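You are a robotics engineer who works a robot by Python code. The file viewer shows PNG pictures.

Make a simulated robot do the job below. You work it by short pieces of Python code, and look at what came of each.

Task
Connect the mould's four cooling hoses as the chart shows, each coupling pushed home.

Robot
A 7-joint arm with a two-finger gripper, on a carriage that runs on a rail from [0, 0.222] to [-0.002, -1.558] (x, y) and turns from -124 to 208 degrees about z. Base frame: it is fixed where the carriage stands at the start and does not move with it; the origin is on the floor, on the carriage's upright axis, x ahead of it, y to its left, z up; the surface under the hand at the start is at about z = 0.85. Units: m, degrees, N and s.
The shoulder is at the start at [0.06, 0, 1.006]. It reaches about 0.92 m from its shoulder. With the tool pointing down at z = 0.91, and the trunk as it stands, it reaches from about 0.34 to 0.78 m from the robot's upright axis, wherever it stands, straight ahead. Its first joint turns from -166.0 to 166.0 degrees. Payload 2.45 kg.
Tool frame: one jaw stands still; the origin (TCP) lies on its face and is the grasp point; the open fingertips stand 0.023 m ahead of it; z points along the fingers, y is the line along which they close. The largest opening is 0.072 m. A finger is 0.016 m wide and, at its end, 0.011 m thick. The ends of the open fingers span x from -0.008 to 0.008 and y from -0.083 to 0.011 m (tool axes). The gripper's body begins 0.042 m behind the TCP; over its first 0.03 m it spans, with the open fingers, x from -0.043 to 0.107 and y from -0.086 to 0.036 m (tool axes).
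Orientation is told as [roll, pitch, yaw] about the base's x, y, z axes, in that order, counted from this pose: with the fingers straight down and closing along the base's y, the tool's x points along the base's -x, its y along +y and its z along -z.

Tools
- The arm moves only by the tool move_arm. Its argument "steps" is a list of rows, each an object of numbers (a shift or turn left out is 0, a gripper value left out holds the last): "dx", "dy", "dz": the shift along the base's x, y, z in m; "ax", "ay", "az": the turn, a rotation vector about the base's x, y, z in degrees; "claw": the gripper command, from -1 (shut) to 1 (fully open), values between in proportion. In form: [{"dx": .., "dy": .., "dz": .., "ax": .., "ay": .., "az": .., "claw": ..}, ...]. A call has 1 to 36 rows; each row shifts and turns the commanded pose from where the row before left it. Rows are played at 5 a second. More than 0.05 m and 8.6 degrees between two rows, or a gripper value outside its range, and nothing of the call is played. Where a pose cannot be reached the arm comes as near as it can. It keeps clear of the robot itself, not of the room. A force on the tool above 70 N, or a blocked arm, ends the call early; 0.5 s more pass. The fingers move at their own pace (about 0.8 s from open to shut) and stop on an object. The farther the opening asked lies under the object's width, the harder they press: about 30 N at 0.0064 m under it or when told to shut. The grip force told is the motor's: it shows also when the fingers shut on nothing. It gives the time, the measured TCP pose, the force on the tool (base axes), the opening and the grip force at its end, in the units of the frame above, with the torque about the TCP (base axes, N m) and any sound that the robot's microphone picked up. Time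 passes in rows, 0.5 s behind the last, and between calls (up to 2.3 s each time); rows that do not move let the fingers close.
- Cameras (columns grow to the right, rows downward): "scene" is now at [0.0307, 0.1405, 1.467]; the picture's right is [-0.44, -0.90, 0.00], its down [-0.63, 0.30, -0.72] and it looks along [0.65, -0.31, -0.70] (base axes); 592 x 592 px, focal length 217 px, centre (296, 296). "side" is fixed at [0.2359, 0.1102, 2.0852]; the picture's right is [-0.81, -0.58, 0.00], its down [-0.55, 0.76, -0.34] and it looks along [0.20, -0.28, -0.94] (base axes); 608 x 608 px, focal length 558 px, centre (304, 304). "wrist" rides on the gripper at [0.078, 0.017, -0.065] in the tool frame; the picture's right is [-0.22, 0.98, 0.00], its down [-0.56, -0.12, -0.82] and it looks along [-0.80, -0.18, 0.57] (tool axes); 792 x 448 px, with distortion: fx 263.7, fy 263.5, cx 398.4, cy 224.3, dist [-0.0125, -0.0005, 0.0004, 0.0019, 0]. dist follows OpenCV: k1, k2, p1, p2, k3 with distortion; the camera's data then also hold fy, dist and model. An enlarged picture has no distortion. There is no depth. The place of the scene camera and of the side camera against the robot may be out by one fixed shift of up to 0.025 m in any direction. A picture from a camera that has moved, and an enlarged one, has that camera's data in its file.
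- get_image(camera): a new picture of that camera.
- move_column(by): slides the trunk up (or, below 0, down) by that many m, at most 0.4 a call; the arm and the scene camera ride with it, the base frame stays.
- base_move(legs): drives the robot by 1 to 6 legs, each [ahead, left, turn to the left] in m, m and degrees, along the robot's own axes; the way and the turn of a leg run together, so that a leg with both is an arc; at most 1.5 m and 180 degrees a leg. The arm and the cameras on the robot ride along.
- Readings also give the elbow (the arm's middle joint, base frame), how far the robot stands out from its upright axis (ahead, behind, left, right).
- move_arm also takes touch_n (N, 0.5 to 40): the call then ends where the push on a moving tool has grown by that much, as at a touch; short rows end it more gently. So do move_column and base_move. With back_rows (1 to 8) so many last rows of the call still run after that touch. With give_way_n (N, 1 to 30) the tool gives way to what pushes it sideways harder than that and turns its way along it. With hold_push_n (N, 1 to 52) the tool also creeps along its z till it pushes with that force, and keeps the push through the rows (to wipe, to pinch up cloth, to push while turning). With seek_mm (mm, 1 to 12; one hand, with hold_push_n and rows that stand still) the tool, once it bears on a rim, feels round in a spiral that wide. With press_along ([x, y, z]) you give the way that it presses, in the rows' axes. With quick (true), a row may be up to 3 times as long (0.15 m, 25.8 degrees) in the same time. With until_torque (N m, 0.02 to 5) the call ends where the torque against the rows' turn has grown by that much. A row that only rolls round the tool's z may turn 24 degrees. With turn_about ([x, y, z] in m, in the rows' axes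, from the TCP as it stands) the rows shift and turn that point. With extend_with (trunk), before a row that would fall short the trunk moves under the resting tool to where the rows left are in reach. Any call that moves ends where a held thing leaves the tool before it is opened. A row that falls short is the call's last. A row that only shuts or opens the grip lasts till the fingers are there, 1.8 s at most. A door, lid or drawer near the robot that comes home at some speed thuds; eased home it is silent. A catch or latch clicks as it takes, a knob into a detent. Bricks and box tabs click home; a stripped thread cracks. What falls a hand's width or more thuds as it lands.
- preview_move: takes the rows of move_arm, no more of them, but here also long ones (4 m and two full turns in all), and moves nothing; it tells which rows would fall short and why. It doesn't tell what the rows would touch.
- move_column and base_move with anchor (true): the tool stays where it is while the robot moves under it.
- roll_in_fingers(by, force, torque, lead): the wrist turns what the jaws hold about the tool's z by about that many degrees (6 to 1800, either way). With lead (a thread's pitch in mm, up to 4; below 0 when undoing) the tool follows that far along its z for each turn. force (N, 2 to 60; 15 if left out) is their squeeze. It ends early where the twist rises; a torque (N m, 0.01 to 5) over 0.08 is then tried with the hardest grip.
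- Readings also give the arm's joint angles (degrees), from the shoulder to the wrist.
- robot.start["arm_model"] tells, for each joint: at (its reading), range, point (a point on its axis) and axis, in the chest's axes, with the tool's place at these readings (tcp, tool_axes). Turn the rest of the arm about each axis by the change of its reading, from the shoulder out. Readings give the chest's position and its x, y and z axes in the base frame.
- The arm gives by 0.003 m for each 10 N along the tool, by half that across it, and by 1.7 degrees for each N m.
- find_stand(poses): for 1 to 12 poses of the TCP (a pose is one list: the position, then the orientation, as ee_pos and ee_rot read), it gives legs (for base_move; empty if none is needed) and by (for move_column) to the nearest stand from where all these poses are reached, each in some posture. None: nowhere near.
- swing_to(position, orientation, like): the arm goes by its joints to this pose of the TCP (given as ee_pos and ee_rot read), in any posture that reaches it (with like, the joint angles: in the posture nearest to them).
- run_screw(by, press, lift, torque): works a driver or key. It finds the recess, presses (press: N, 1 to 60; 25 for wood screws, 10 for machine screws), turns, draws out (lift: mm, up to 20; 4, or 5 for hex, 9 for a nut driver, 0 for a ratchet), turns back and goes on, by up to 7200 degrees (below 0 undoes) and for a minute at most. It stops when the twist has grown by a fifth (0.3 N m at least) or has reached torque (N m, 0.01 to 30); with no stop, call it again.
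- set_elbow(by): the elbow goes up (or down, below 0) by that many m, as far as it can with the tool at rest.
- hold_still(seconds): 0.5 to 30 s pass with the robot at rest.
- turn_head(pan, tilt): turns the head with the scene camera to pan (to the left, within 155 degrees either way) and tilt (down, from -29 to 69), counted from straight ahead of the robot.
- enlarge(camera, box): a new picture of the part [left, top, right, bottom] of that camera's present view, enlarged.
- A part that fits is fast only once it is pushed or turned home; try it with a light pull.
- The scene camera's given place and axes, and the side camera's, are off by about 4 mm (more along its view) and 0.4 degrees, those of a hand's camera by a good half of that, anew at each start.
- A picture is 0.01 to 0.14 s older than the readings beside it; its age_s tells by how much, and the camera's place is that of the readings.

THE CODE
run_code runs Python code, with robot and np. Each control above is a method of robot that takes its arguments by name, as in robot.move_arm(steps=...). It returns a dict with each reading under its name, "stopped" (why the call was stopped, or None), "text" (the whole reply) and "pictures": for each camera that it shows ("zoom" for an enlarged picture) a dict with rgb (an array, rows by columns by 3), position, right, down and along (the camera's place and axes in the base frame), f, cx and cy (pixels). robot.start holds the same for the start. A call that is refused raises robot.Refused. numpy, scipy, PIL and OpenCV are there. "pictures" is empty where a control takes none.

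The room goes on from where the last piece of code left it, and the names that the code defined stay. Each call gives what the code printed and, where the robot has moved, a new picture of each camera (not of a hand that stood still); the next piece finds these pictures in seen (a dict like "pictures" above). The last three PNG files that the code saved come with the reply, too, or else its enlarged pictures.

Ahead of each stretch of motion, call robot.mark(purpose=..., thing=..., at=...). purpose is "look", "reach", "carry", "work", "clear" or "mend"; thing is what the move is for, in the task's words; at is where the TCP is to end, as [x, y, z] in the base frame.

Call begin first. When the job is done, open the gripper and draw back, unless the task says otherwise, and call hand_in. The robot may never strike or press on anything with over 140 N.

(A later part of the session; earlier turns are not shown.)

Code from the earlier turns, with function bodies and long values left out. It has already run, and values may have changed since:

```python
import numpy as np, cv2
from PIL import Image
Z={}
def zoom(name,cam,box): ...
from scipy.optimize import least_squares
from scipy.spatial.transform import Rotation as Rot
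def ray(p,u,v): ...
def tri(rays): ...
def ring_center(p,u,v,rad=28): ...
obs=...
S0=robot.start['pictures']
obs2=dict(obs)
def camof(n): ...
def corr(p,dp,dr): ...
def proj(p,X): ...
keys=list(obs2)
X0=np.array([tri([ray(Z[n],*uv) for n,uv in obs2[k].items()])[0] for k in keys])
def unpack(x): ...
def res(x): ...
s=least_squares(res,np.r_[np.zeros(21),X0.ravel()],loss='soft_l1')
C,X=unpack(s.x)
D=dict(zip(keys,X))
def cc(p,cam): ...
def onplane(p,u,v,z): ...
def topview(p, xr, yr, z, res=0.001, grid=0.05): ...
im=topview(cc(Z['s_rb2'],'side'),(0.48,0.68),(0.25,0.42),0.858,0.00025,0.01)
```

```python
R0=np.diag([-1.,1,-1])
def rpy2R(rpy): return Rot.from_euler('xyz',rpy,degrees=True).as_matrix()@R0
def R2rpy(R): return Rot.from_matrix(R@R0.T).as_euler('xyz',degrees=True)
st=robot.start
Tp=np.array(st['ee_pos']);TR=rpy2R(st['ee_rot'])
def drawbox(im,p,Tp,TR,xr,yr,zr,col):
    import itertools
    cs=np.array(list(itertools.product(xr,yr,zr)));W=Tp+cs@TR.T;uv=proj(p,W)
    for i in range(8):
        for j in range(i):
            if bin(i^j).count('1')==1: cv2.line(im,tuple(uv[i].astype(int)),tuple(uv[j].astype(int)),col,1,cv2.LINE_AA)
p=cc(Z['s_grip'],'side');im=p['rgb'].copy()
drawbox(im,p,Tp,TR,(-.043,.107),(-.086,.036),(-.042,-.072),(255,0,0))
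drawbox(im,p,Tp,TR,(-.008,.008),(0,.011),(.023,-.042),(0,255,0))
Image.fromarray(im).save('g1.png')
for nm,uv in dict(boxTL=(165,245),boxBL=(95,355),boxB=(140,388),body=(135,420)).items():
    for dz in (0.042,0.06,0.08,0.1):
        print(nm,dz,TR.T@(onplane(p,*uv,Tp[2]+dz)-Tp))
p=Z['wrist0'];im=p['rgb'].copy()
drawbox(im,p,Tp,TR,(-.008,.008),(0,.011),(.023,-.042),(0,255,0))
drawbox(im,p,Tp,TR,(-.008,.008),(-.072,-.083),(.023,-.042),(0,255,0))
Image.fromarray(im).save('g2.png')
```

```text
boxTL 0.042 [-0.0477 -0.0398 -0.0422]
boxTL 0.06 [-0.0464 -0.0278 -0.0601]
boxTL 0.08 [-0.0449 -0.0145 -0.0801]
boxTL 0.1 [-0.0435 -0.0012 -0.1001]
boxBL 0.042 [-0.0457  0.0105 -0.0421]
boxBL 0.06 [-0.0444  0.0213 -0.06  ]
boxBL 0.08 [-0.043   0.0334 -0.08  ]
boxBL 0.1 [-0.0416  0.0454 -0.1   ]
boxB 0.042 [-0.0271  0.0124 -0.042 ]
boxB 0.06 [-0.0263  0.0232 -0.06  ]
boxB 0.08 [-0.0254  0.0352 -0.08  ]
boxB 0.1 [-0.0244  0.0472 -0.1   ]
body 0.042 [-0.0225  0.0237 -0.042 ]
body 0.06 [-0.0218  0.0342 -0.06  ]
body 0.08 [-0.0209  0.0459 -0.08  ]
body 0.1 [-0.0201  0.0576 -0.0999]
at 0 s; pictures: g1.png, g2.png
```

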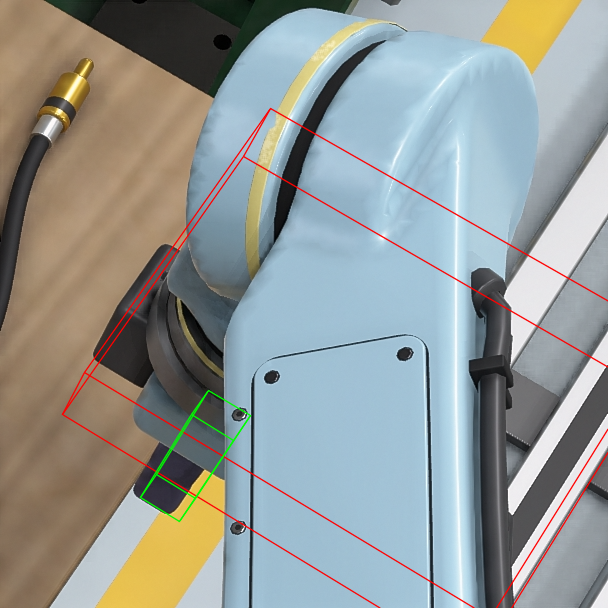

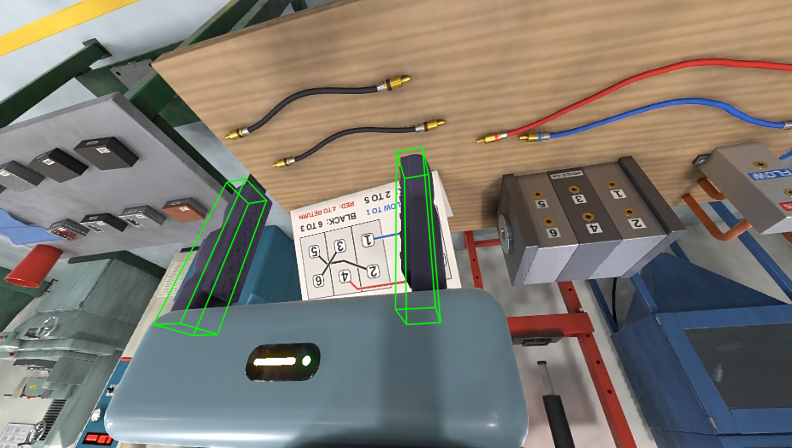

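```python
from scipy.interpolate import CubicSpline, PchipInterpolator
AM=st['arm_model']
def fk(q,chest=np.array([0.0007,-0.0007,1.0066])):
    R=np.eye(3);t=np.zeros(3);pts=[];axs=[]
    for i in range(7):
        a=np.array(AM['axis'][i]);a=a/np.linalg.norm(a);p=np.array(AM['point'][i])
        pts.append(R@p+t+chest);axs.append(R@a)
        Ri=Rot.from_rotvec(a*np.radians(q[i]-AM['at'][i])).as_matrix()
        t=R@(p-Ri@p)+t;R=R@Ri
    return R@np.array(AM['tcp'])+t+chest,R@np.array(AM['tool_axes']).T,np.array(pts),np.array(axs)
def ik(P,Rt,q0,w3=0.02):
    q=np.array(q0,float)
    for it in range(60):
        p,R,pts,axs=fk(q)
        e=np.r_[P-p,0.3*Rot.from_matrix(Rt@R.T).as_rotvec()]
        J=np.vstack([np.cross(axs,p-pts).T,0.3*axs.T])
        Jp=J.T@np.linalg.inv(J@J.T+1e-5*np.eye(6))
        n=np.zeros(7);n[2]=-w3*np.radians(q[2])
        dq=Jp@e+(np.eye(7)-Jp@J)@n
        q+=np.degrees(np.clip(dq,-0.2,0.2))
        if np.linalg.norm(e)<1e-5: break
    return q,np.linalg.norm(e)
TH=25.;ZC=0.018;RB=0.009
def Rhand(psi,th=TH,phi=0):
    return (Rot.from_euler('z',psi,degrees=True)*Rot.from_euler('x',phi,degrees=True)*Rot.from_euler('y',-th,degrees=True)).as_matrix()@R0
def hand(G,psi,th=TH,phi=0,gap=0.0):
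    R=Rhand(psi,th,phi);return np.array(G)-R@np.array([0,-RB-gap,ZC]),R
last=dict(st)
def cur(): return np.array(last['ee_pos']),rpy2R(last['ee_rot'])
def angles_of(R):
    # psi, th, phi with R = Rz(psi) Rx(phi) Ry(-th) R0
    a=Rot.from_matrix(R@R0.T).as_euler('ZXY',degrees=True);return a[0],-a[2],a[1]
def plan(wps,vmax=0.04,wmax=7.0,claw=None,nmin=4,ease=(0.25,0.3),start=None):
    """wps: list of (pos,psi,th,phi) for the TCP; smooth spline from the present pose"""
    p0,Rc=cur() if start is None else start
    a0=np.array(angles_of(Rc))
    a0[0]+=360*np.round((wps[0][1]-a0[0])/360) if abs(wps[0][1]-a0[0])>200 else 0
    K=np.array([np.r_[p0,a0]]+[np.r_[w[0],w[1],w[2],w[3]] for w in wps])
    def cost(K): 
        d=np.diff(K,axis=0);return np.maximum(np.linalg.norm(d[:,:3],axis=1)/vmax,np.linalg.norm(d[:,3:],axis=1)/wmax)
    s=np.r_[0,np.cumsum(cost(K)+1e-6)]
    sp=PchipInterpolator(s,K) if len(K)>2 else (lambda u:K[0]+np.outer(u/s[-1],K[1]-K[0]))
    u=np.linspace(0,s[-1],600);F=sp(u);L=np.r_[0,np.cumsum(cost(F))]
    e0,e1=ease;tt=np.linspace(0,1,2001)
    v=np.ones_like(tt)
    if e0>0: v=np.minimum(v,np.sin(np.clip(tt/e0,0,1)*np.pi/2))
    if e1>0: v=np.minimum(v,np.sin(np.clip((1-tt)/e1,0,1)*np.pi/2))
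    n=max(nmin,int(np.ceil(L[-1]/v.mean())))
    cs=np.cumsum(v);cs=(cs-cs[0])/(cs[-1]-cs[0])
    Ls=np.interp(np.arange(n+1)/n,tt,cs)*L[-1]
    Q=sp(np.interp(Ls,L,u));Q[-1]=K[-1]
    rows=[];poses=[];pp,RR=p0,Rc
    for i,k in enumerate(Q[1:]):
        R=Rhand(*k[3:]);d=k[:3]-pp;a=Rot.from_matrix(R@RR.T).as_rotvec(degrees=True)
        r=dict(zip(['dx','dy','dz','ax','ay','az'],[float(round(x,5)) for x in np.r_[d,a]]))
        if claw is not None:
            c=claw((i+1)/n) if callable(claw) else claw
            if c is not None: r['claw']=float(c)
        rows.append(r);poses.append((k[:3].copy(),R));pp,RR=k[:3],R
    return rows,poses
def wp(G,psi,th=TH,phi=0,gap=0.0): return (hand(G,psi,th,phi,gap)[0],psi,th,phi)
def cl(o): return o/0.036-1
def go(rows,**kw):
    global last
    for i in range(0,len(rows),36):
        r=robot.move_arm(steps=rows[i:i+36],**kw);last=r
        if r['stopped']: break
    print(r['text']);return r
def jointpath(poses,q=None,every=4):
    q=np.array(last['joint angles']) if q is None else q
    for i,(p,R) in enumerate(poses):
        q,e=ik(p,R,q)
        if i%every==0 or i==len(poses)-1: print(i,p.round(3),q.round(0),round(e,4))
    return q
def cpl(k):
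    t,f=D[k+'tip'],D[k+'fer'];a=(t-f);a[2]=0;a/=np.linalg.norm(a);m=(t+f)/2
    return m-a*0.0035,np.degrees(np.arctan2(a[1],a[0]))
for k in['u1','u2','r1','bA1','bB1']: print(k,cpl(k))
G,psi=cpl('u1')
rows,poses=plan([wp(G+[0,0.0,0.07],psi,gap=0.004)],claw=cl(0.026))
print(len(rows));q=jointpath(poses)
print(robot.preview_move(steps=rows)['text'])
for G_,ps in [(G,psi),((0.657,0.009,0.913),0),((0.6,0.25,0.858),65),((0.657,0.279,0.913),0),((0.507,0.33,0.858),90),((0.657,0.279,0.988),0),((0.485,-0.36,0.858),93),((0.657,-0.066,0.913),0),((0.45,-0.4,0.858),-110)]:
    q,e=ik(*hand(G_,ps),q);print(G_,ps,q.round(0),round(e,4))
```

```text
u1 (array([ 0.557 , -0.1504,  0.8585]), np.float64(-97.72290312949762))
u2 (array([0.6342, 0.346 , 0.8581]), np.float64(81.04583213918467))
r1 (array([ 0.5409, -0.2336,  0.8581]), np.float64(-86.04394752643704))
bA1 (array([ 0.485 , -0.3582,  0.8583]), np.float64(93.61896823110129))
bB1 (array([ 0.3909, -0.4076,  0.8589]), np.float64(93.87679240248436))
19
0 [ 0.255 -0.362  1.238] [ 62.   6.   0.  88. -32. 104. -93.] 0.0
4 [ 0.32  -0.317  1.177] [ 55.   5.   3. 101. -21.  83. -55.] 0.0
8 [ 0.404 -0.259  1.099] [ 41.   8.   6. 112. -19.  57.  -2.] 0.0
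12 [ 0.488 -0.201  1.021] [ 19.  19.  -1. 113. -35.  46.  57.] 0.0
16 [ 0.56  -0.152  0.955] [  3.  34.  -8. 102. -42.  53.  90.] 0.0
18 [ 0.571 -0.145  0.945] [  1.  36.  -9.  99. -42.  56.  94.] 0.0
every row is in reach
[ 0.557  -0.1504  0.8585] -97.72290312949762 [  1.  43.  -9. 102. -42.  46. 102.] 0.0
(0.657, 0.009, 0.913) 0 [ 22.  41.  35. 103. -66.  31.  43.] 0.0
(0.6, 0.25, 0.858) 65 [ 17.  60.  60. 101. -74.  40.  -6.] 0.0
(0.657, 0.279, 0.913) 0 [-10.  49.  34.  85. -73.  51.  57.] 0.0
(0.507, 0.33, 0.858) 90 [ 11.  62.  65. 106. -72.  42. -22.] 0.0
(0.657, 0.279, 0.988) 0 [-17.  41.  21.  80. -53.  52.  41.] 0.0
(0.485, -0.36, 0.858) 93 [  75.   66.   57.   80.  -58.   87. -138.] 0.0
(0.657, -0.066, 0.913) 0 [ -3.  37. -13. 102.  27.  22. -41.] 0.0
(0.45, -0.4, 0.858) -110 [  0.  62. -62.  99.  35.  46.  23.] 0.0
at 0 s; pictures: scene, wrist, side
```

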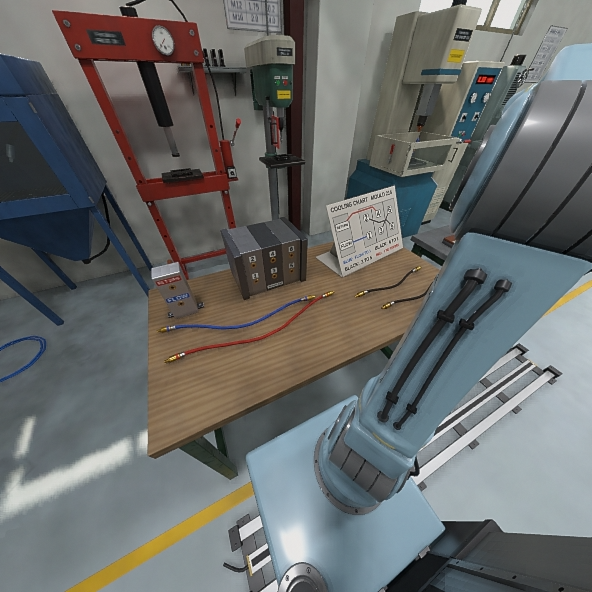

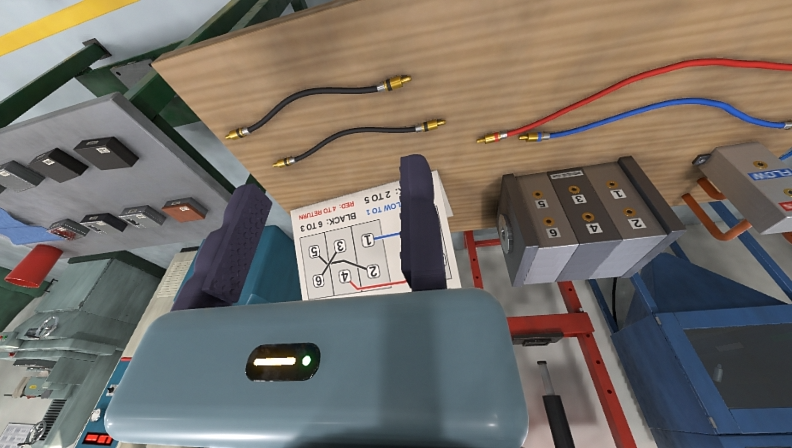

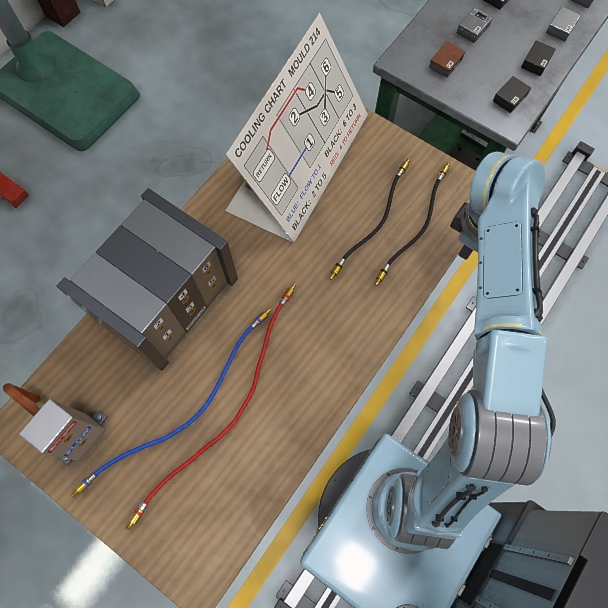

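```python
def ik3(P,Rt,q0,j3,chest=np.array([0.0007,-0.0007,1.0066])):
    def f(x):
        q=np.r_[x[:2],j3,x[2:]];p,R,_,_=fk(q,chest);return np.r_[P-p,0.3*Rot.from_matrix(Rt@R.T).as_rotvec()]
    s=least_squares(f,np.r_[q0[:2],q0[3:]]);return np.r_[s.x[:2],j3,s.x[2:]],np.linalg.norm(s.fun)
for dz in (0,-0.1):
  for G_ in [(0.62,0.009,0.913),(0.657,0.009,0.913),(0.657,-0.066,0.913),(0.657,-0.141,0.913),(0.657,0.279,0.913),(0.657,-0.066,0.988)]:
    q,e=ik3(*hand(G_,0),np.array([0,40,0,100,-70,30,40.]),0,np.array([0,0,1.0066+dz]));print(dz,G_,q.round(0),round(e,4))
```

```text
0 (0.62, 0.009, 0.913) [ -2.  32.   0. 110.  -8.  14.   3.] 0.0
0 (0.657, 0.009, 0.913) [ -2.  36.   0. 103.  -8.  19.  -0.] 0.0
0 (0.657, -0.066, 0.913) [  6.  36.   0. 102.   4.  20. -20.] 0.0
0 (0.657, -0.141, 0.913) [ 14.  38.   0.  99.  12.  23. -36.] 0.0
0 (0.657, 0.279, 0.913) [-29.  45.   0.  84. -33.  36.  38.] 0.0
0 (0.657, -0.066, 0.988) [  6.  30.   0.  98.  -2.  32. -19.] 0.0
-0.1 (0.62, 0.009, 0.913) [ -2.  24.   0. 105. -10.  31.  -4.] 0.0
-0.1 (0.657, 0.009, 0.913) [ -2.  28.   0.  97. -11.  35.  -6.] 0.0
-0.1 (0.657, -0.066, 0.913) [  6.  28.   0.  96.  -4.  36. -19.] 0.0
-0.1 (0.657, -0.141, 0.913) [ 14.  30.   0.  93.   1.  38. -32.] 0.0
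-0.1 (0.657, 0.279, 0.913) [-29.  38.   0.  78. -31.  50.  27.] 0.0
-0.1 (0.657, -0.066, 0.988) [  6.  24.   0.  89.  -9.  49. -22.] 0.0
at 0 s; pictures: none, as the robot has not moved
```

```python
G,psi=cpl('u1')
tgt=wp(G+[0,0.0,0.05],psi,gap=0.004)
rows,poses=plan([wp(G+[-0.03,-0.015,0.12],psi+12,22,gap=0.004),tgt],claw=cl(0.027))
robot.mark(purpose='reach',thing='blue hose coupling',at=hand(G,psi,gap=0.004)[0].tolist())
r=go(rows)
print(tgt, angles_of(cur()[1]))
p=zoom('w1','wrist',[270,40,510,280])
```

```text
time_s: 4.3
ee_pos: [0.5702, -0.1454, 0.9235]
ee_rot: [0.0, -24.9, -97.8]
wrist_force: [0.5, 0.0, -0.5]
moment: [-0.01, 0.02, 0.0]
opening: 0.0276
gripper_force: 0.0
joint angles: [7.6, 37.9, 0.0, 100.0, -49.4, 55.9, 100.1]
elbow: [0.3341, -0.0387, 1.304]
joints allow a turn about the tool's z of: [210.0, -280.0]
trunk travel left (down, up): [-0.489, 0.101]
robot x, y, heading: [-0.0011, -0.003, 0.4]
stands out: [0.64, 0.228, 0.432, 1.768]
chest position: [0.0007, -0.0007, 1.0068]
chest axes: [[1.0, 0.0, 0.0], [0.0, 1.0, 0.0], [0.0, 0.0, 1.0]]
head pan, tilt: [-25.9, 44.1]
(array([ 0.5709, -0.1446,  0.9248]), np.float64(-97.72290312949762), 25.0, 0) (np.float64(-97.80000000000003), np.float64(24.900000000000002), np.float64(0.0))
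at 4 s; pictures: scene, wrist, side, w1.png
```

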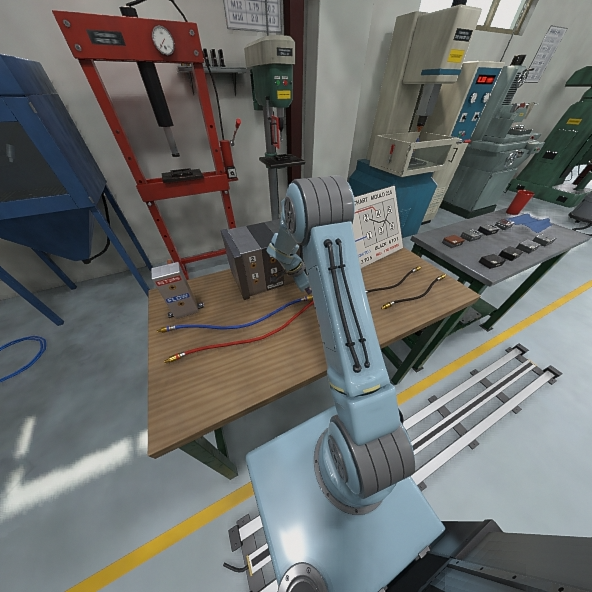

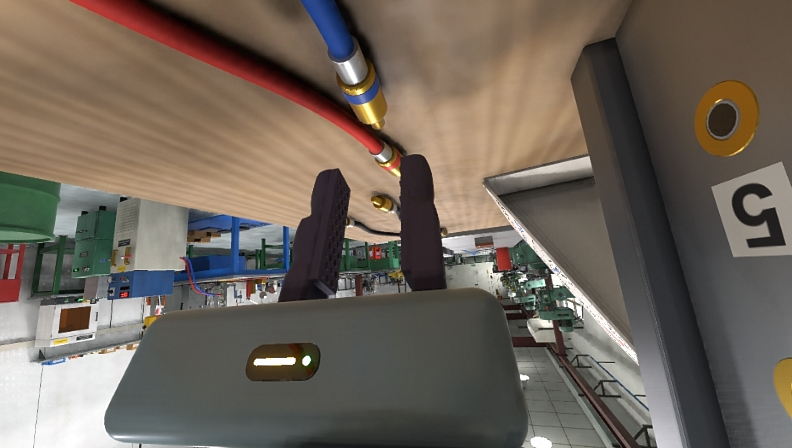

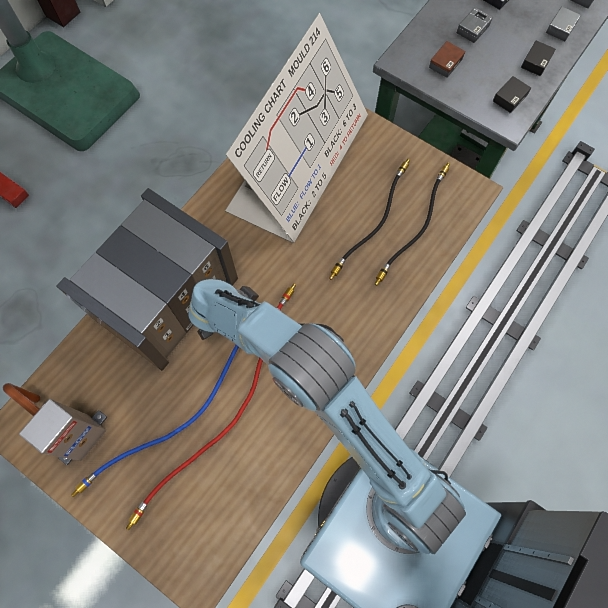

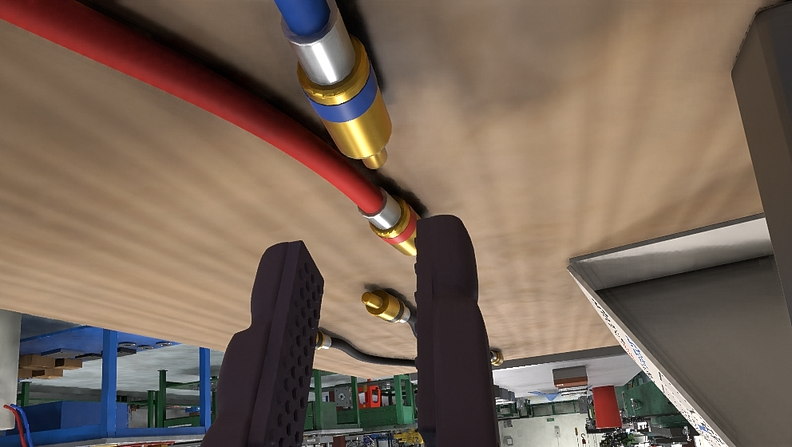

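```python
def frame_of(a):
    a=np.array(a,float);a/=np.linalg.norm(a);b=np.cross([0,0,1.],a);b/=np.linalg.norm(b);return a,b,np.cross(a,b)
def axis(psi,pitch=0): 
    ps,pt=np.radians([psi,pitch]);return np.array([np.cos(ps)*np.cos(pt),np.sin(ps)*np.cos(pt),np.sin(pt)])
def circ(c,a,r,n=60):
    a,b,d=frame_of(a);t=np.linspace(0,2*np.pi,n)[:,None];return np.array(c)+r*(np.cos(t)*b+np.sin(t)*d)
def poly(im,p,X,col):
    if np.any((X-p['position'])@p['along']<0.005): return
    uv=proj(p,X);cv2.polylines(im,[np.round(uv*16).astype(np.int32)],False,col,1,cv2.LINE_AA,4)
PROF=[(0.031,0.004),(0.017,0.004),(0.017,0.009),(-0.003,0.009),(-0.009,0.009),(-0.012,0.009),(-0.013,0.0065),(-0.026,0.0065)]
def drawc(im,p,G,a,col=(0,255,0)):
    for s_,r_ in PROF: poly(im,p,circ(np.array(G)+np.array(a)*s_,a,r_),col)
def save(im,n): Image.fromarray(im).save(n)
p=zoom('w1','wrist',[300,20,440,170]);im=p['rgb'].copy()
drawc(im,p,G,axis(psi));G2,ps2=cpl('r1');drawc(im,p,G2,axis(ps2));save(im,'o1.png')
p=zoom('w2','wrist',[660,60,792,180]);im=p['rgb'].copy()
for r_ in(0.0045,0.0105): poly(im,p,circ(D['5'],[1,0,0],r_),(0,255,0))
save(im,'o2.png')
```

```text
at 4 s; pictures: o1.png, w2.png, o2.png
```

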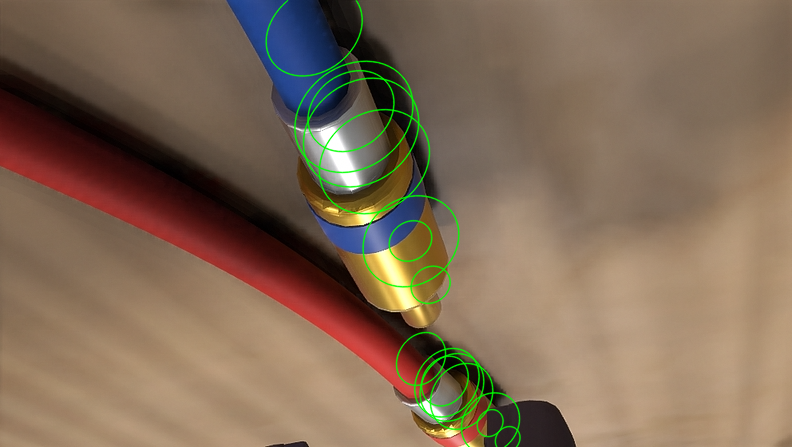

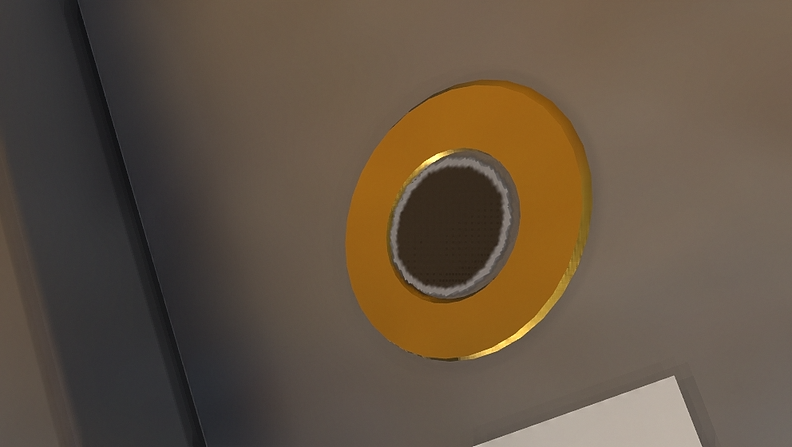

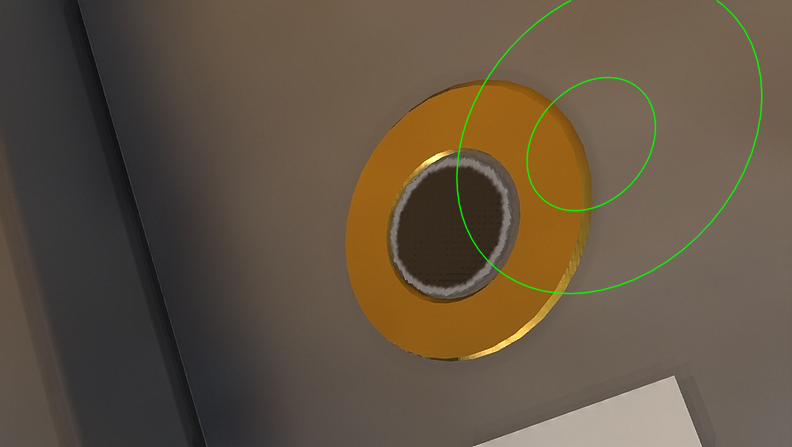

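```python
def ring_fit(p,uv0,rad,show=None,smin=150):
    u,v=uv0;H,W=p['rgb'].shape[:2]
    x0,y0,x1,y1=max(int(u-rad),0),max(int(v-rad),0),min(int(u+rad),W),min(int(v+rad),H)
    sub=np.ascontiguousarray(p['rgb'][y0:y1,x0:x1]);k=max(1,int(200/rad))
    sub=cv2.resize(sub,None,fx=k,fy=k,interpolation=cv2.INTER_CUBIC)
    hsv=cv2.cvtColor(cv2.GaussianBlur(sub,(0,0),1),cv2.COLOR_RGB2HSV)
    m=((hsv[...,1]>smin)&(hsv[...,0]>10)&(hsv[...,0]<32)&(hsv[...,2]>50)).astype(np.uint8)
    m=cv2.morphologyEx(m,cv2.MORPH_OPEN,np.ones((3,3),np.uint8))
    cs,_=cv2.findContours(m,cv2.RETR_EXTERNAL,cv2.CHAIN_APPROX_NONE)
    c=max(cs,key=cv2.contourArea)[:,0,:].astype(float)
    c=(c+0.5)/k-0.5+[x0,y0];c=c[::max(1,len(c)//150)]
    d=np.array([ray(p,*x)[1] for x in c]);q=d[:,1:]/d[:,:1]
    c0=q.mean(0);r0=np.linalg.norm(q-c0,axis=1).mean()
    s=least_squares(lambda x:(np.linalg.norm(q-x[:2],axis=1)-x[2])/r0/0.02,np.r_[c0,r0],loss='cauchy')
    ctr=proj(p,p['position']+np.r_[1,s.x[:2]])
    return ctr,s.x[2],np.median(np.abs(s.fun))*0.02
print(ring_fit(Z['w2'],(468,220),170))
for k in '123456': 
    c,rho,e=ring_fit(Z['w_mould'],obs[k]['w_mould'],36);print(k,c,obs[k]['w_mould'],rho*(D[k][0]-Z['w_mould']['position'][0]),e)
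p=zoom('w3','wrist',[330,120,450,250])
p=zoom('w4','wrist',[460,20,700,220])
```

```text
(array([452.0514, 225.5939]), np.float64(0.15257070536090014), np.float64(0.005971970612246698))
1 [481.7788 119.4705] (np.float64(481.8185022026432), np.float64(119.97444933920704)) 0.010374847394309107 0.011621456374971998
2 [553.1088 230.9314] (np.float64(553.0773014757555), np.float64(231.64792691496837)) 0.010302733846484063 0.0107078151610531
3 [327.5521 140.1926] (np.float64(327.55535714285713), np.float64(140.93214285714285)) 0.010553390827960042 0.01123379071537483
4 [384.6839 250.6993] (np.float64(384.9280523255814), np.float64(251.4593023255814)) 0.010452733047927456 0.014232442397822577
5 [180.3113 160.7141] (np.float64(180.41812564366631), np.float64(160.99279093717817)) 0.010423787914910937 0.008633037183000857
6 [224.5181 270.1083] (np.float64(224.54854771784233), np.float64(270.35352697095436)) 0.01035542458088775 0.00796760473218778
at 4 s; pictures: w3.png, w4.png
```

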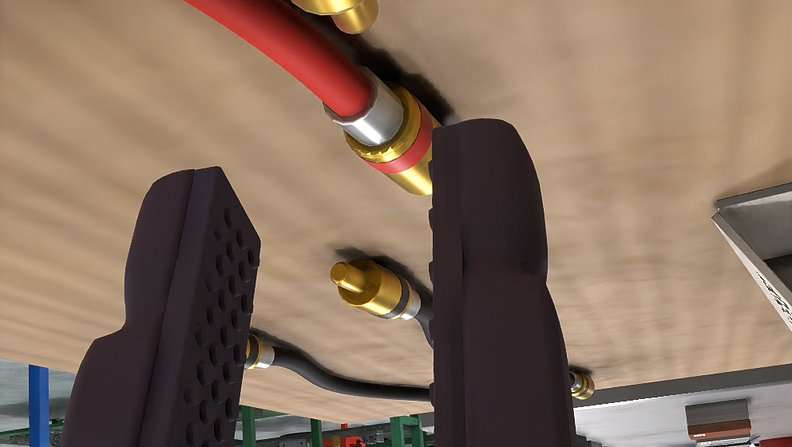

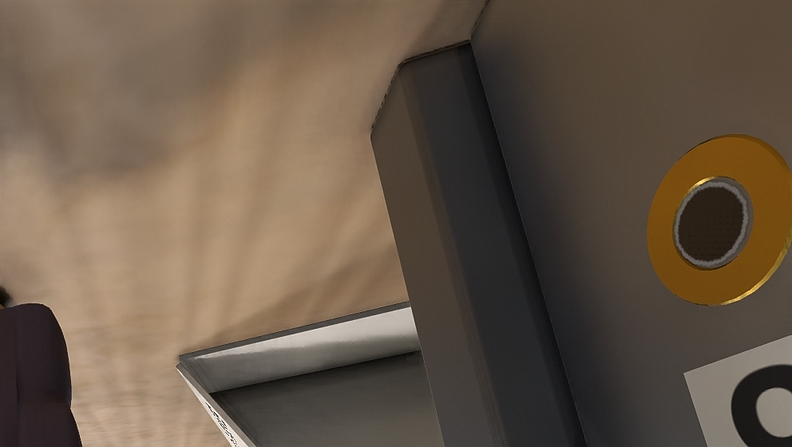

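```python
OBS={k:dict(v) for k,v in obs2.items()}
for k in '123456': OBS[k]['w_mould']=tuple(ring_fit(Z['w_mould'],obs[k]['w_mould'],36)[0])
OBS['5']['w2']=(452.3,225.0)
OBS['u1fer']['w1']=(315,86);OBS['u1tip']['w1']=(422,311)
OBS['r1fer']['w3']=(350,95);OBS['bA1tip']['w3']=(338,274)
OBS['e1']={'w4':(371,135),'w_mould':(39,82),'c_mould':(563,412),'s_mould':(597,159)}
OBS['e2']={'w4':(400,65),'w_mould':(85,77),'c_mould':(529,420),'s_mould':(562,198)}
RHO={('5','w2'):0.15257}
def wcorr(p,dp,dr):
    B=np.array([p['right'],p['down'],p['along']]).T
    return corr(p,B@dp,B@dr)
def cc(p,cam): return wcorr(p,*C['wrist']) if cam=='wrist' else corr(p,*C[cam])
def bundle(verbose=True):
    global C,D,RO
    keys=list(OBS)
    X0=np.array([D[k] if k in D else tri([ray(Z[n],*uv) for n,uv in OBS[k].items()])[0] for k in keys])
    names=sorted({n for k in keys for n in OBS[k]})
    def cams(Cx): return {n:(wcorr(Z[n],*Cx['wrist']) if camof(n)=='wrist' else corr(Z[n],*Cx[camof(n)])) for n in names}
    def res(x):
        Cx,X=unpack(x[:-1]);cm=cams(Cx);ro=x[-1]
        r=[x[:3]/0.015,x[3:6]/0.003,x[6:9]/0.005,x[9:12]/0.003,x[12:15]/0.005,x[15:18]/0.0015,x[18:21]/0.003,[(ro-0.0104)/0.0002]]
        Dx=dict(zip(keys,X))
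        for k,P in Dx.items():
            for n,uv in OBS[k].items():
                q=cm[n];sg=(0.7 if len(k)==1 else 2.0)
                if camof(n)=='wrist': sg=np.hypot(sg,q['f']*np.hypot(0.0003/np.linalg.norm(P-q['position']),0.001))
                r.append((proj(q,P)-uv)/sg)
        for (k,n),rho in RHO.items(): r.append([(ro/(Dx[k][0]-cm[n]['position'][0])/rho-1)/0.015])
        for a,b in [('1','3'),('3','5'),('2','4'),('4','6')]: r.append([(Dx[a][2]-Dx[b][2])/0.0002])
        for a,b in [('1','2'),('3','4'),('5','6'),('F','R')]: r.append((Dx[a][:2]-Dx[b][:2])/0.0002)
        zs=np.array([Dx[k][2] for k in keys if k.endswith('tip') or k.endswith('fer')]); r.append((zs-zs.mean())/0.0015)
        return np.concatenate(r)
    s=least_squares(res,np.r_[np.zeros(21),X0.ravel(),0.0104],loss='soft_l1',x_scale=0.001,max_nfev=25)
    C,X=unpack(s.x[:-1]);D=dict(zip(keys,X));RO=s.x[-1];cm=cams(C)
    print(s.cost,RO,s.x[:21].reshape(-1,3))
    for k in keys:
        if verbose or len(k)==1: print(k,D[k],[np.round(proj(cm[n],D[k])-uv,1).tolist() for n,uv in OBS[k].items()])
bundle()
```

```text
21.529593499640377 0.010493766331042917 [[ 0.003   0.0063 -0.0111]
 [ 0.0013  0.0011 -0.003 ]
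 [ 0.0022  0.0019 -0.0036]
 [-0.      0.0022 -0.0032]
 [ 0.0001 -0.0008  0.0004]
 [ 0.     -0.0018 -0.0057]
 [-0.0037 -0.0026  0.002 ]]
1 [0.672  0.0088 0.9144] [[0.3, -0.2], [-0.2, -0.2], [0.7, 0.1]]
2 [0.672  0.0088 0.9894] [[0.0, 0.1], [-0.1, -0.2], [0.1, 0.6]]
3 [ 0.6717 -0.0663  0.9144] [[-0.0, -0.0], [0.2, -0.1], [0.3, 0.3]]
4 [ 0.6717 -0.0663  0.9895] [[-0.1, 0.1], [0.1, 0.3], [-0.3, 0.6]]
5 [ 0.6714 -0.1413  0.9145] [[-0.0, 0.1], [0.3, -0.0], [0.1, -0.3], [0.1, -0.8]]
6 [ 0.6714 -0.1413  0.9895] [[-0.2, 0.1], [0.2, 0.0], [-0.4, -0.1]]
F [0.6736 0.2794 0.9132] [[-0.1, -0.1], [0.2, 0.1], [0.7, -0.4]]
R [0.6736 0.2795 0.9884] [[-0.2, -0.3], [0.0, 0.2], [0.1, 0.0]]
bA1tip [ 0.4797 -0.326   0.8598] [[0.1, -0.5], [1.1, 1.4], [1.3, -0.2], [-0.7, -1.6]]
bA1fer [ 0.4837 -0.3851  0.8596] [[0.2, 0.3], [-1.8, 0.6], [-1.6, 0.6]]
bA2tip [ 0.505  -0.7141  0.8591] [[-0.0, -0.5], [0.7, -0.4], [0.2, -0.1]]
bA2fer [ 0.5014 -0.6572  0.8591] [[-0.6, -0.5], [0.7, -0.0], [0.9, 0.3]]
bB1tip [ 0.3852 -0.3752  0.8594] [[-0.6, -0.6], [0.3, 0.1], [0.5, 0.9]]
bB1fer [ 0.3893 -0.4349  0.8601] [[0.0, -0.1], [-2.1, 0.1], [-2.5, 0.9]]
bB2tip [ 0.4161 -0.7632  0.8591] [[0.8, -0.5], [1.4, 0.0]]
bB2fer [ 0.4109 -0.7057  0.8593] [[0.0, -0.9], [0.7, -0.9]]
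r1tip [ 0.5405 -0.2669  0.859 ] [[0.1, 0.3], [-0.2, 0.7]]
r1fer [ 0.5367 -0.2087  0.8595] [[-0.1, 0.7], [-1.2, 1.4], [-0.5, -0.3]]
u1tip [ 0.5496 -0.1839  0.8585] [[-0.1, 0.5], [1.1, -2.8], [2.2, 1.1]]
u1fer [ 0.5587 -0.125   0.8596] [[-0.6, -0.2], [-3.1, 1.6], [-1.5, -0.3]]
u2tip [0.6382 0.3789 0.8588] [[-0.0, 0.3], [0.2, -0.6]]
u2fer [0.6291 0.3215 0.8588] [[-0.2, 0.9], [0.9, -1.0]]
m_c1 [0.6725 0.0445 1.0484] [[1.0, 0.1], [-1.9, 0.5], [-0.9, 1.7]]
m_c2 [ 0.6727 -0.0292  1.0488] [[-0.3, 0.4], [0.4, -0.8], [-0.2, -0.7]]
m_c3 [ 0.6719 -0.1043  1.0488] [[-0.0, 0.5], [-0.1, -0.8], [-0.7, -0.4]]
m_c4 [0.6621 0.0694 1.0478] [[-0.6, 0.2], [0.8, 0.1]]
m_c5 [0.6615 0.0475 1.0473] [[0.1, -0.5], [-0.4, 0.4]]
m_c6 [ 0.66   -0.2024  1.0489] [[-0.4, 0.1], [-0.4, 0.2]]
m_c7 [ 0.6609 -0.1796  1.0491] [[-0.4, 0.2], [-0.4, 0.3]]
m_b1 [ 0.6719 -0.0289  0.8518] [[-0.0, 0.9], [-0.2, -0.4], [-1.3, 0.4]]
m_b2 [ 0.6725 -0.1036  0.8511] [[-0.1, 0.7], [-0.5, -2.2], [-1.5, -1.6]]
n_c1 [0.6744 0.2406 1.0374] [[0.9, -0.6], [-2.7, 0.1], [-0.5, 0.1]]
n_c2 [0.6752 0.3178 1.0364] [[-0.0, -0.3], [-0.2, 0.3]]
n_bolt [0.7038 0.227  0.8579] [[-0.1, -0.1], [-0.3, -0.1], [-0.3, -0.6]]
e1 [ 0.6596 -0.203   0.8505] [[0.2, -0.4], [1.7, -0.6], [0.1, -0.6], [0.9, -0.8]]
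e2 [ 0.6595 -0.1793  0.8514] [[2.3, 1.3], [-1.9, -1.1], [-2.0, 1.9], [1.8, 1.4]]
at 4 s; pictures: none, as the robot has not moved
```

```python
def intool(p,Tp,TR):
    q=dict(p);q['position']=TR.T@(p['position']-Tp)
    for a in('right','down','along'): q[a]=TR.T@p[a]
    return q
T0=(np.array(st['ee_pos']),rpy2R(st['ee_rot']));T1=cur()
for f in (lambda p:p, lambda p:cc(p,'wrist')):
    a=intool(f(Z['w_fing']),*T0);b=intool(f(Z['w3']),*T1)
    print(a['position'],b['position'])
    for ua,ub in [((226,133),(219,166)),((261,172),(260,240)),((160,380),None)]:
        if ub is None: continue
        oa,da=ray(a,*ua);ob,db=ray(b,*ub)
        print(tri([(oa+[0,0.0721,0],da),(ob+[0,0.0276,0],db)]))
im=Z['w3']['rgb'].copy()
for f,col in ((lambda p:p,(255,255,0)), (lambda p:cc(p,'wrist'),(0,255,0))):
    drawbox(im,f(Z['w3']),*T1,(-.008,.008),(0,.011),(.023,-.02),col)
    drawbox(im,f(Z['w3']),*T1,(-.008,.008),(-.0276,-.0386),(.023,-.02),col)
save(im,'o1.png')
```

```text
[ 0.0782  0.0167 -0.0639] [ 0.0777  0.0169 -0.0654]
(array([ 0.0008, -0.0013,  0.0265]), [np.float64(0.00046101830041799056), np.float64(0.00046101830041799256)])
(array([-0.0125, -0.0003,  0.0248]), [np.float64(0.0005297092086324704), np.float64(0.0005297092086324558)])
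[ 0.0838  0.018  -0.0657] [ 0.0832  0.0181 -0.0671]
(array([ 0.0063, -0.0003,  0.0244]), [np.float64(0.0005123348835489078), np.float64(0.0005123348835489038)])
(array([-0.0069,  0.0006,  0.0226]), [np.float64(0.0005758795136684573), np.float64(0.0005758795136684578)])
at 4 s; pictures: o1.png
```

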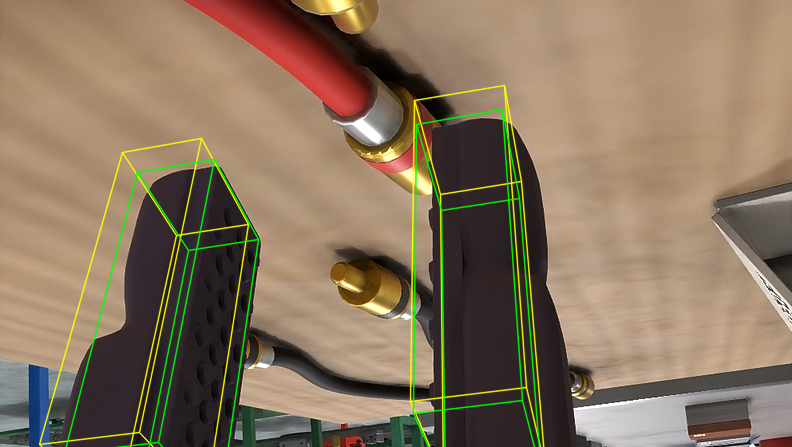

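```python
G,psi=cpl('u1');G[2]=0.8592;print(G,psi)
p=cc(Z['w1'],'wrist');im=p['rgb'].copy()
drawc(im,p,G,axis(psi));G2,ps2=cpl('r1');drawc(im,p,G2,axis(ps2));save(im,'o1.png')
p=cc(Z['s_rb'],'side');im=topview(p,(0.50,0.59),(-0.28,-0.1),0.859,0.0002,0.01)
def tv(X,xr=(0.50,0.59),yr=(-0.28,-0.1),res=0.0002): return np.stack([(yr[1]-X[...,1])/res,(xr[1]-X[...,0])/res],-1)
a,b,_=frame_of(axis(psi))
for s_,r_ in PROF+[(0.033,0.002)]: cv2.line(im,tuple(tv(G+a*s_+b*r_).astype(int)),tuple(tv(G+a*s_-b*r_).astype(int)),(0,255,0),1)
Tp,TR=hand(G,psi,gap=0.0035)
for ys in((0,0.011),(-0.024,-0.035)):
    cs=np.array([[-.008,ys[0],.023],[.008,ys[0],.023],[.008,ys[1],.023],[-.008,ys[1],.023]]);cv2.polylines(im,[tv(Tp+cs@TR.T).astype(np.int32)],True,(0,255,255),1)
    print((Tp+cs@TR.T))
save(im,'o2.png')
```

```text
[ 0.5547 -0.151   0.8592] -98.81285424265808
[[ 0.5656 -0.1622  0.858 ]
 [ 0.5679 -0.1478  0.8513]
 [ 0.5787 -0.1495  0.8513]
 [ 0.5765 -0.1639  0.858 ]]
[[ 0.5419 -0.1585  0.858 ]
 [ 0.5441 -0.1442  0.8513]
 [ 0.5333 -0.1425  0.8513]
 [ 0.531  -0.1568  0.858 ]]
at 4 s; pictures: o1.png, o2.png
```

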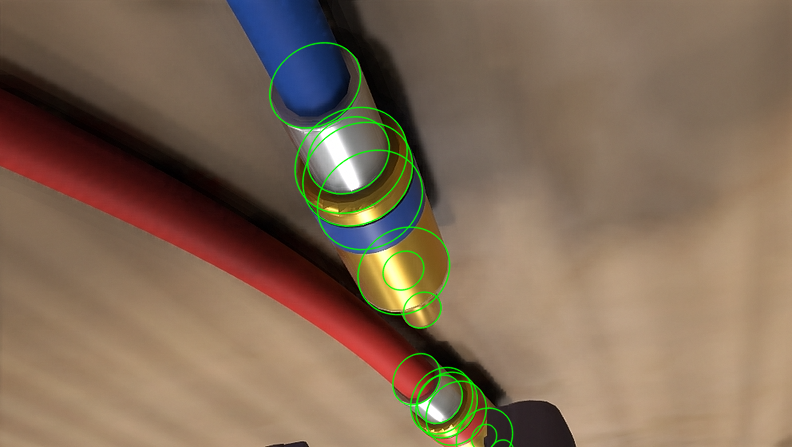

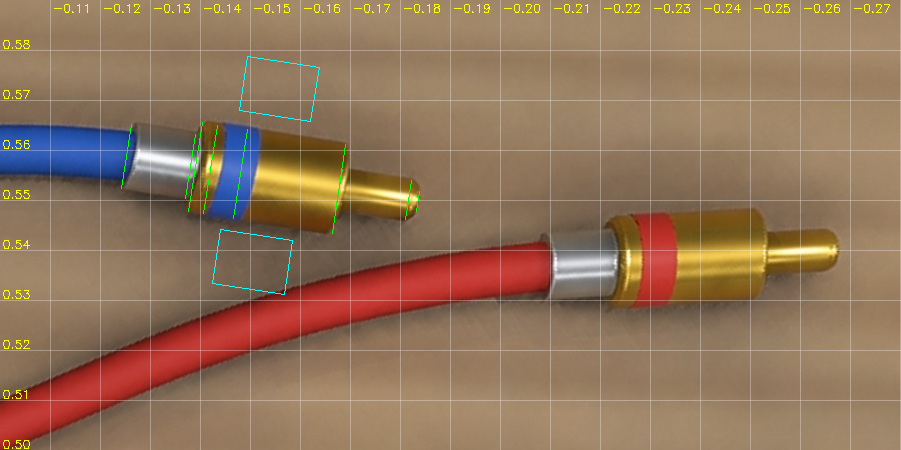

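```python
tgt=wp(G,psi,gap=0.003)
rows,poses=plan([wp(G+[0,0,0.02],psi,gap=0.003),tgt],vmax=0.012,claw=cl(0.0235),ease=(0.2,0.5))
robot.mark(purpose='reach',thing='blue hose coupling',at=tgt[0].tolist())
r=go(rows)
print(tgt)
p=zoom('w5','wrist',[300,100,500,260])
```

```text
time_s: 5.9
ee_pos: [0.5687, -0.1438, 0.8766]
ee_rot: [-0.3, -25.3, -98.5]
wrist_force: [-0.5, 0.1, -0.2]
moment: [0.0, -0.01, 0.03]
opening: 0.0235
gripper_force: 0.1
joint angles: [7.1, 42.4, -0.4, 101.3, -51.0, 50.9, 107.1]
elbow: [0.3591, -0.0354, 1.2808]
joints allow a turn about the tool's z of: [190.0, -290.0]
trunk travel left (down, up): [-0.489, 0.101]
robot x, y, heading: [-0.0011, -0.003, 0.4]
stands out: [0.641, 0.228, 0.432, 1.768]
chest position: [0.0008, -0.0006, 1.0062]
chest axes: [[1.0, 0.0, -0.0001], [0.0, 1.0, -0.0001], [0.0001, 0.0001, 1.0]]
head pan, tilt: [-25.9, 44.1]
(array([ 0.5677, -0.1453,  0.8755]), np.float64(-98.81285424265808), 25.0, 0)
at 6 s; pictures: scene, wrist, side, w5.png
```

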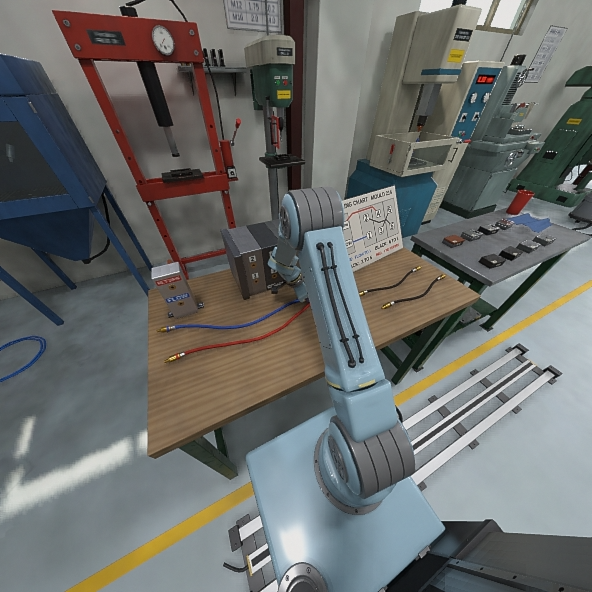

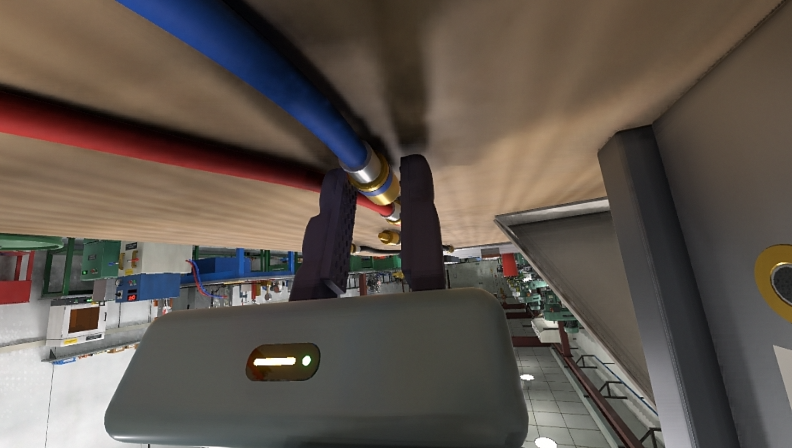

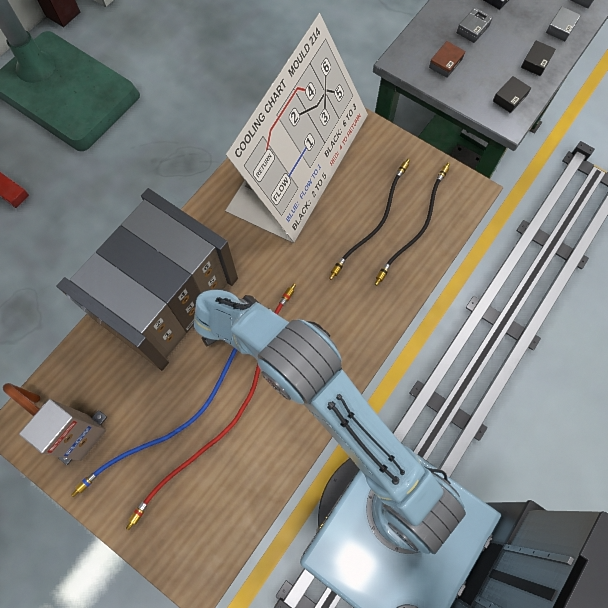

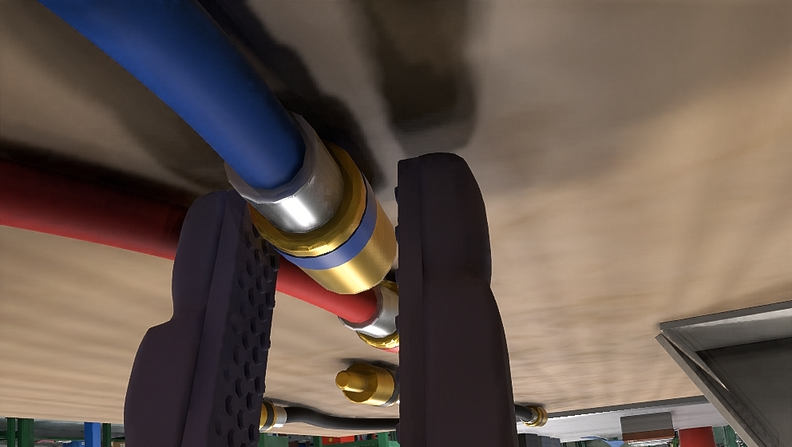

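```python
Tp,TR=cur()
print('G in tool',TR.T@(G-Tp))
d=-0.003*TR[:,1]+np.array([0,-0.001,-0.0013])
robot.mark(purpose='reach',thing='blue hose coupling',at=(Tp+d).tolist())
r=go([dict(dx=d[0]*0.6,dy=d[1]*0.6,dz=d[2]),dict(dx=d[0]*0.4,dy=d[1]*0.4,claw=-1),dict(claw=-1)])
p=zoom('w5','wrist',[300,100,500,260])
im=p['rgb'].copy();Tp,TR=cur();print('G in tool',TR.T@(G-Tp))
drawc(im,cc(p,'wrist'),G,axis(psi));save(im,'o1.png')
```

```text
G in tool [-0.0009 -0.0127  0.0197]
time_s: 6.7
ee_pos: [0.5649, -0.1432, 0.8749]
ee_rot: [-0.2, -25.3, -98.5]
wrist_force: [0.5, -0.5, 0.4]
moment: [-0.02, 0.01, -0.01]
opening: 0.0166
gripper_force: 29.7
joint angles: [7.0, 42.2, -0.6, 102.0, -51.0, 50.3, 107.6]
elbow: [0.3591, -0.0354, 1.2808]
joints allow a turn about the tool's z of: [190.0, -290.0]
trunk travel left (down, up): [-0.489, 0.101]
robot x, y, heading: [-0.0011, -0.003, 0.4]
stands out: [0.638, 0.228, 0.432, 1.768]
chest position: [0.0007, -0.0007, 1.0062]
chest axes: [[1.0, 0.0, 0.0], [0.0, 1.0, 0.0], [0.0, 0.0, 1.0]]
head pan, tilt: [-25.9, 44.1]
G in tool [-0.0016 -0.0089  0.0182]
at 7 s; pictures: scene, wrist, side, w5.png, o1.png
```

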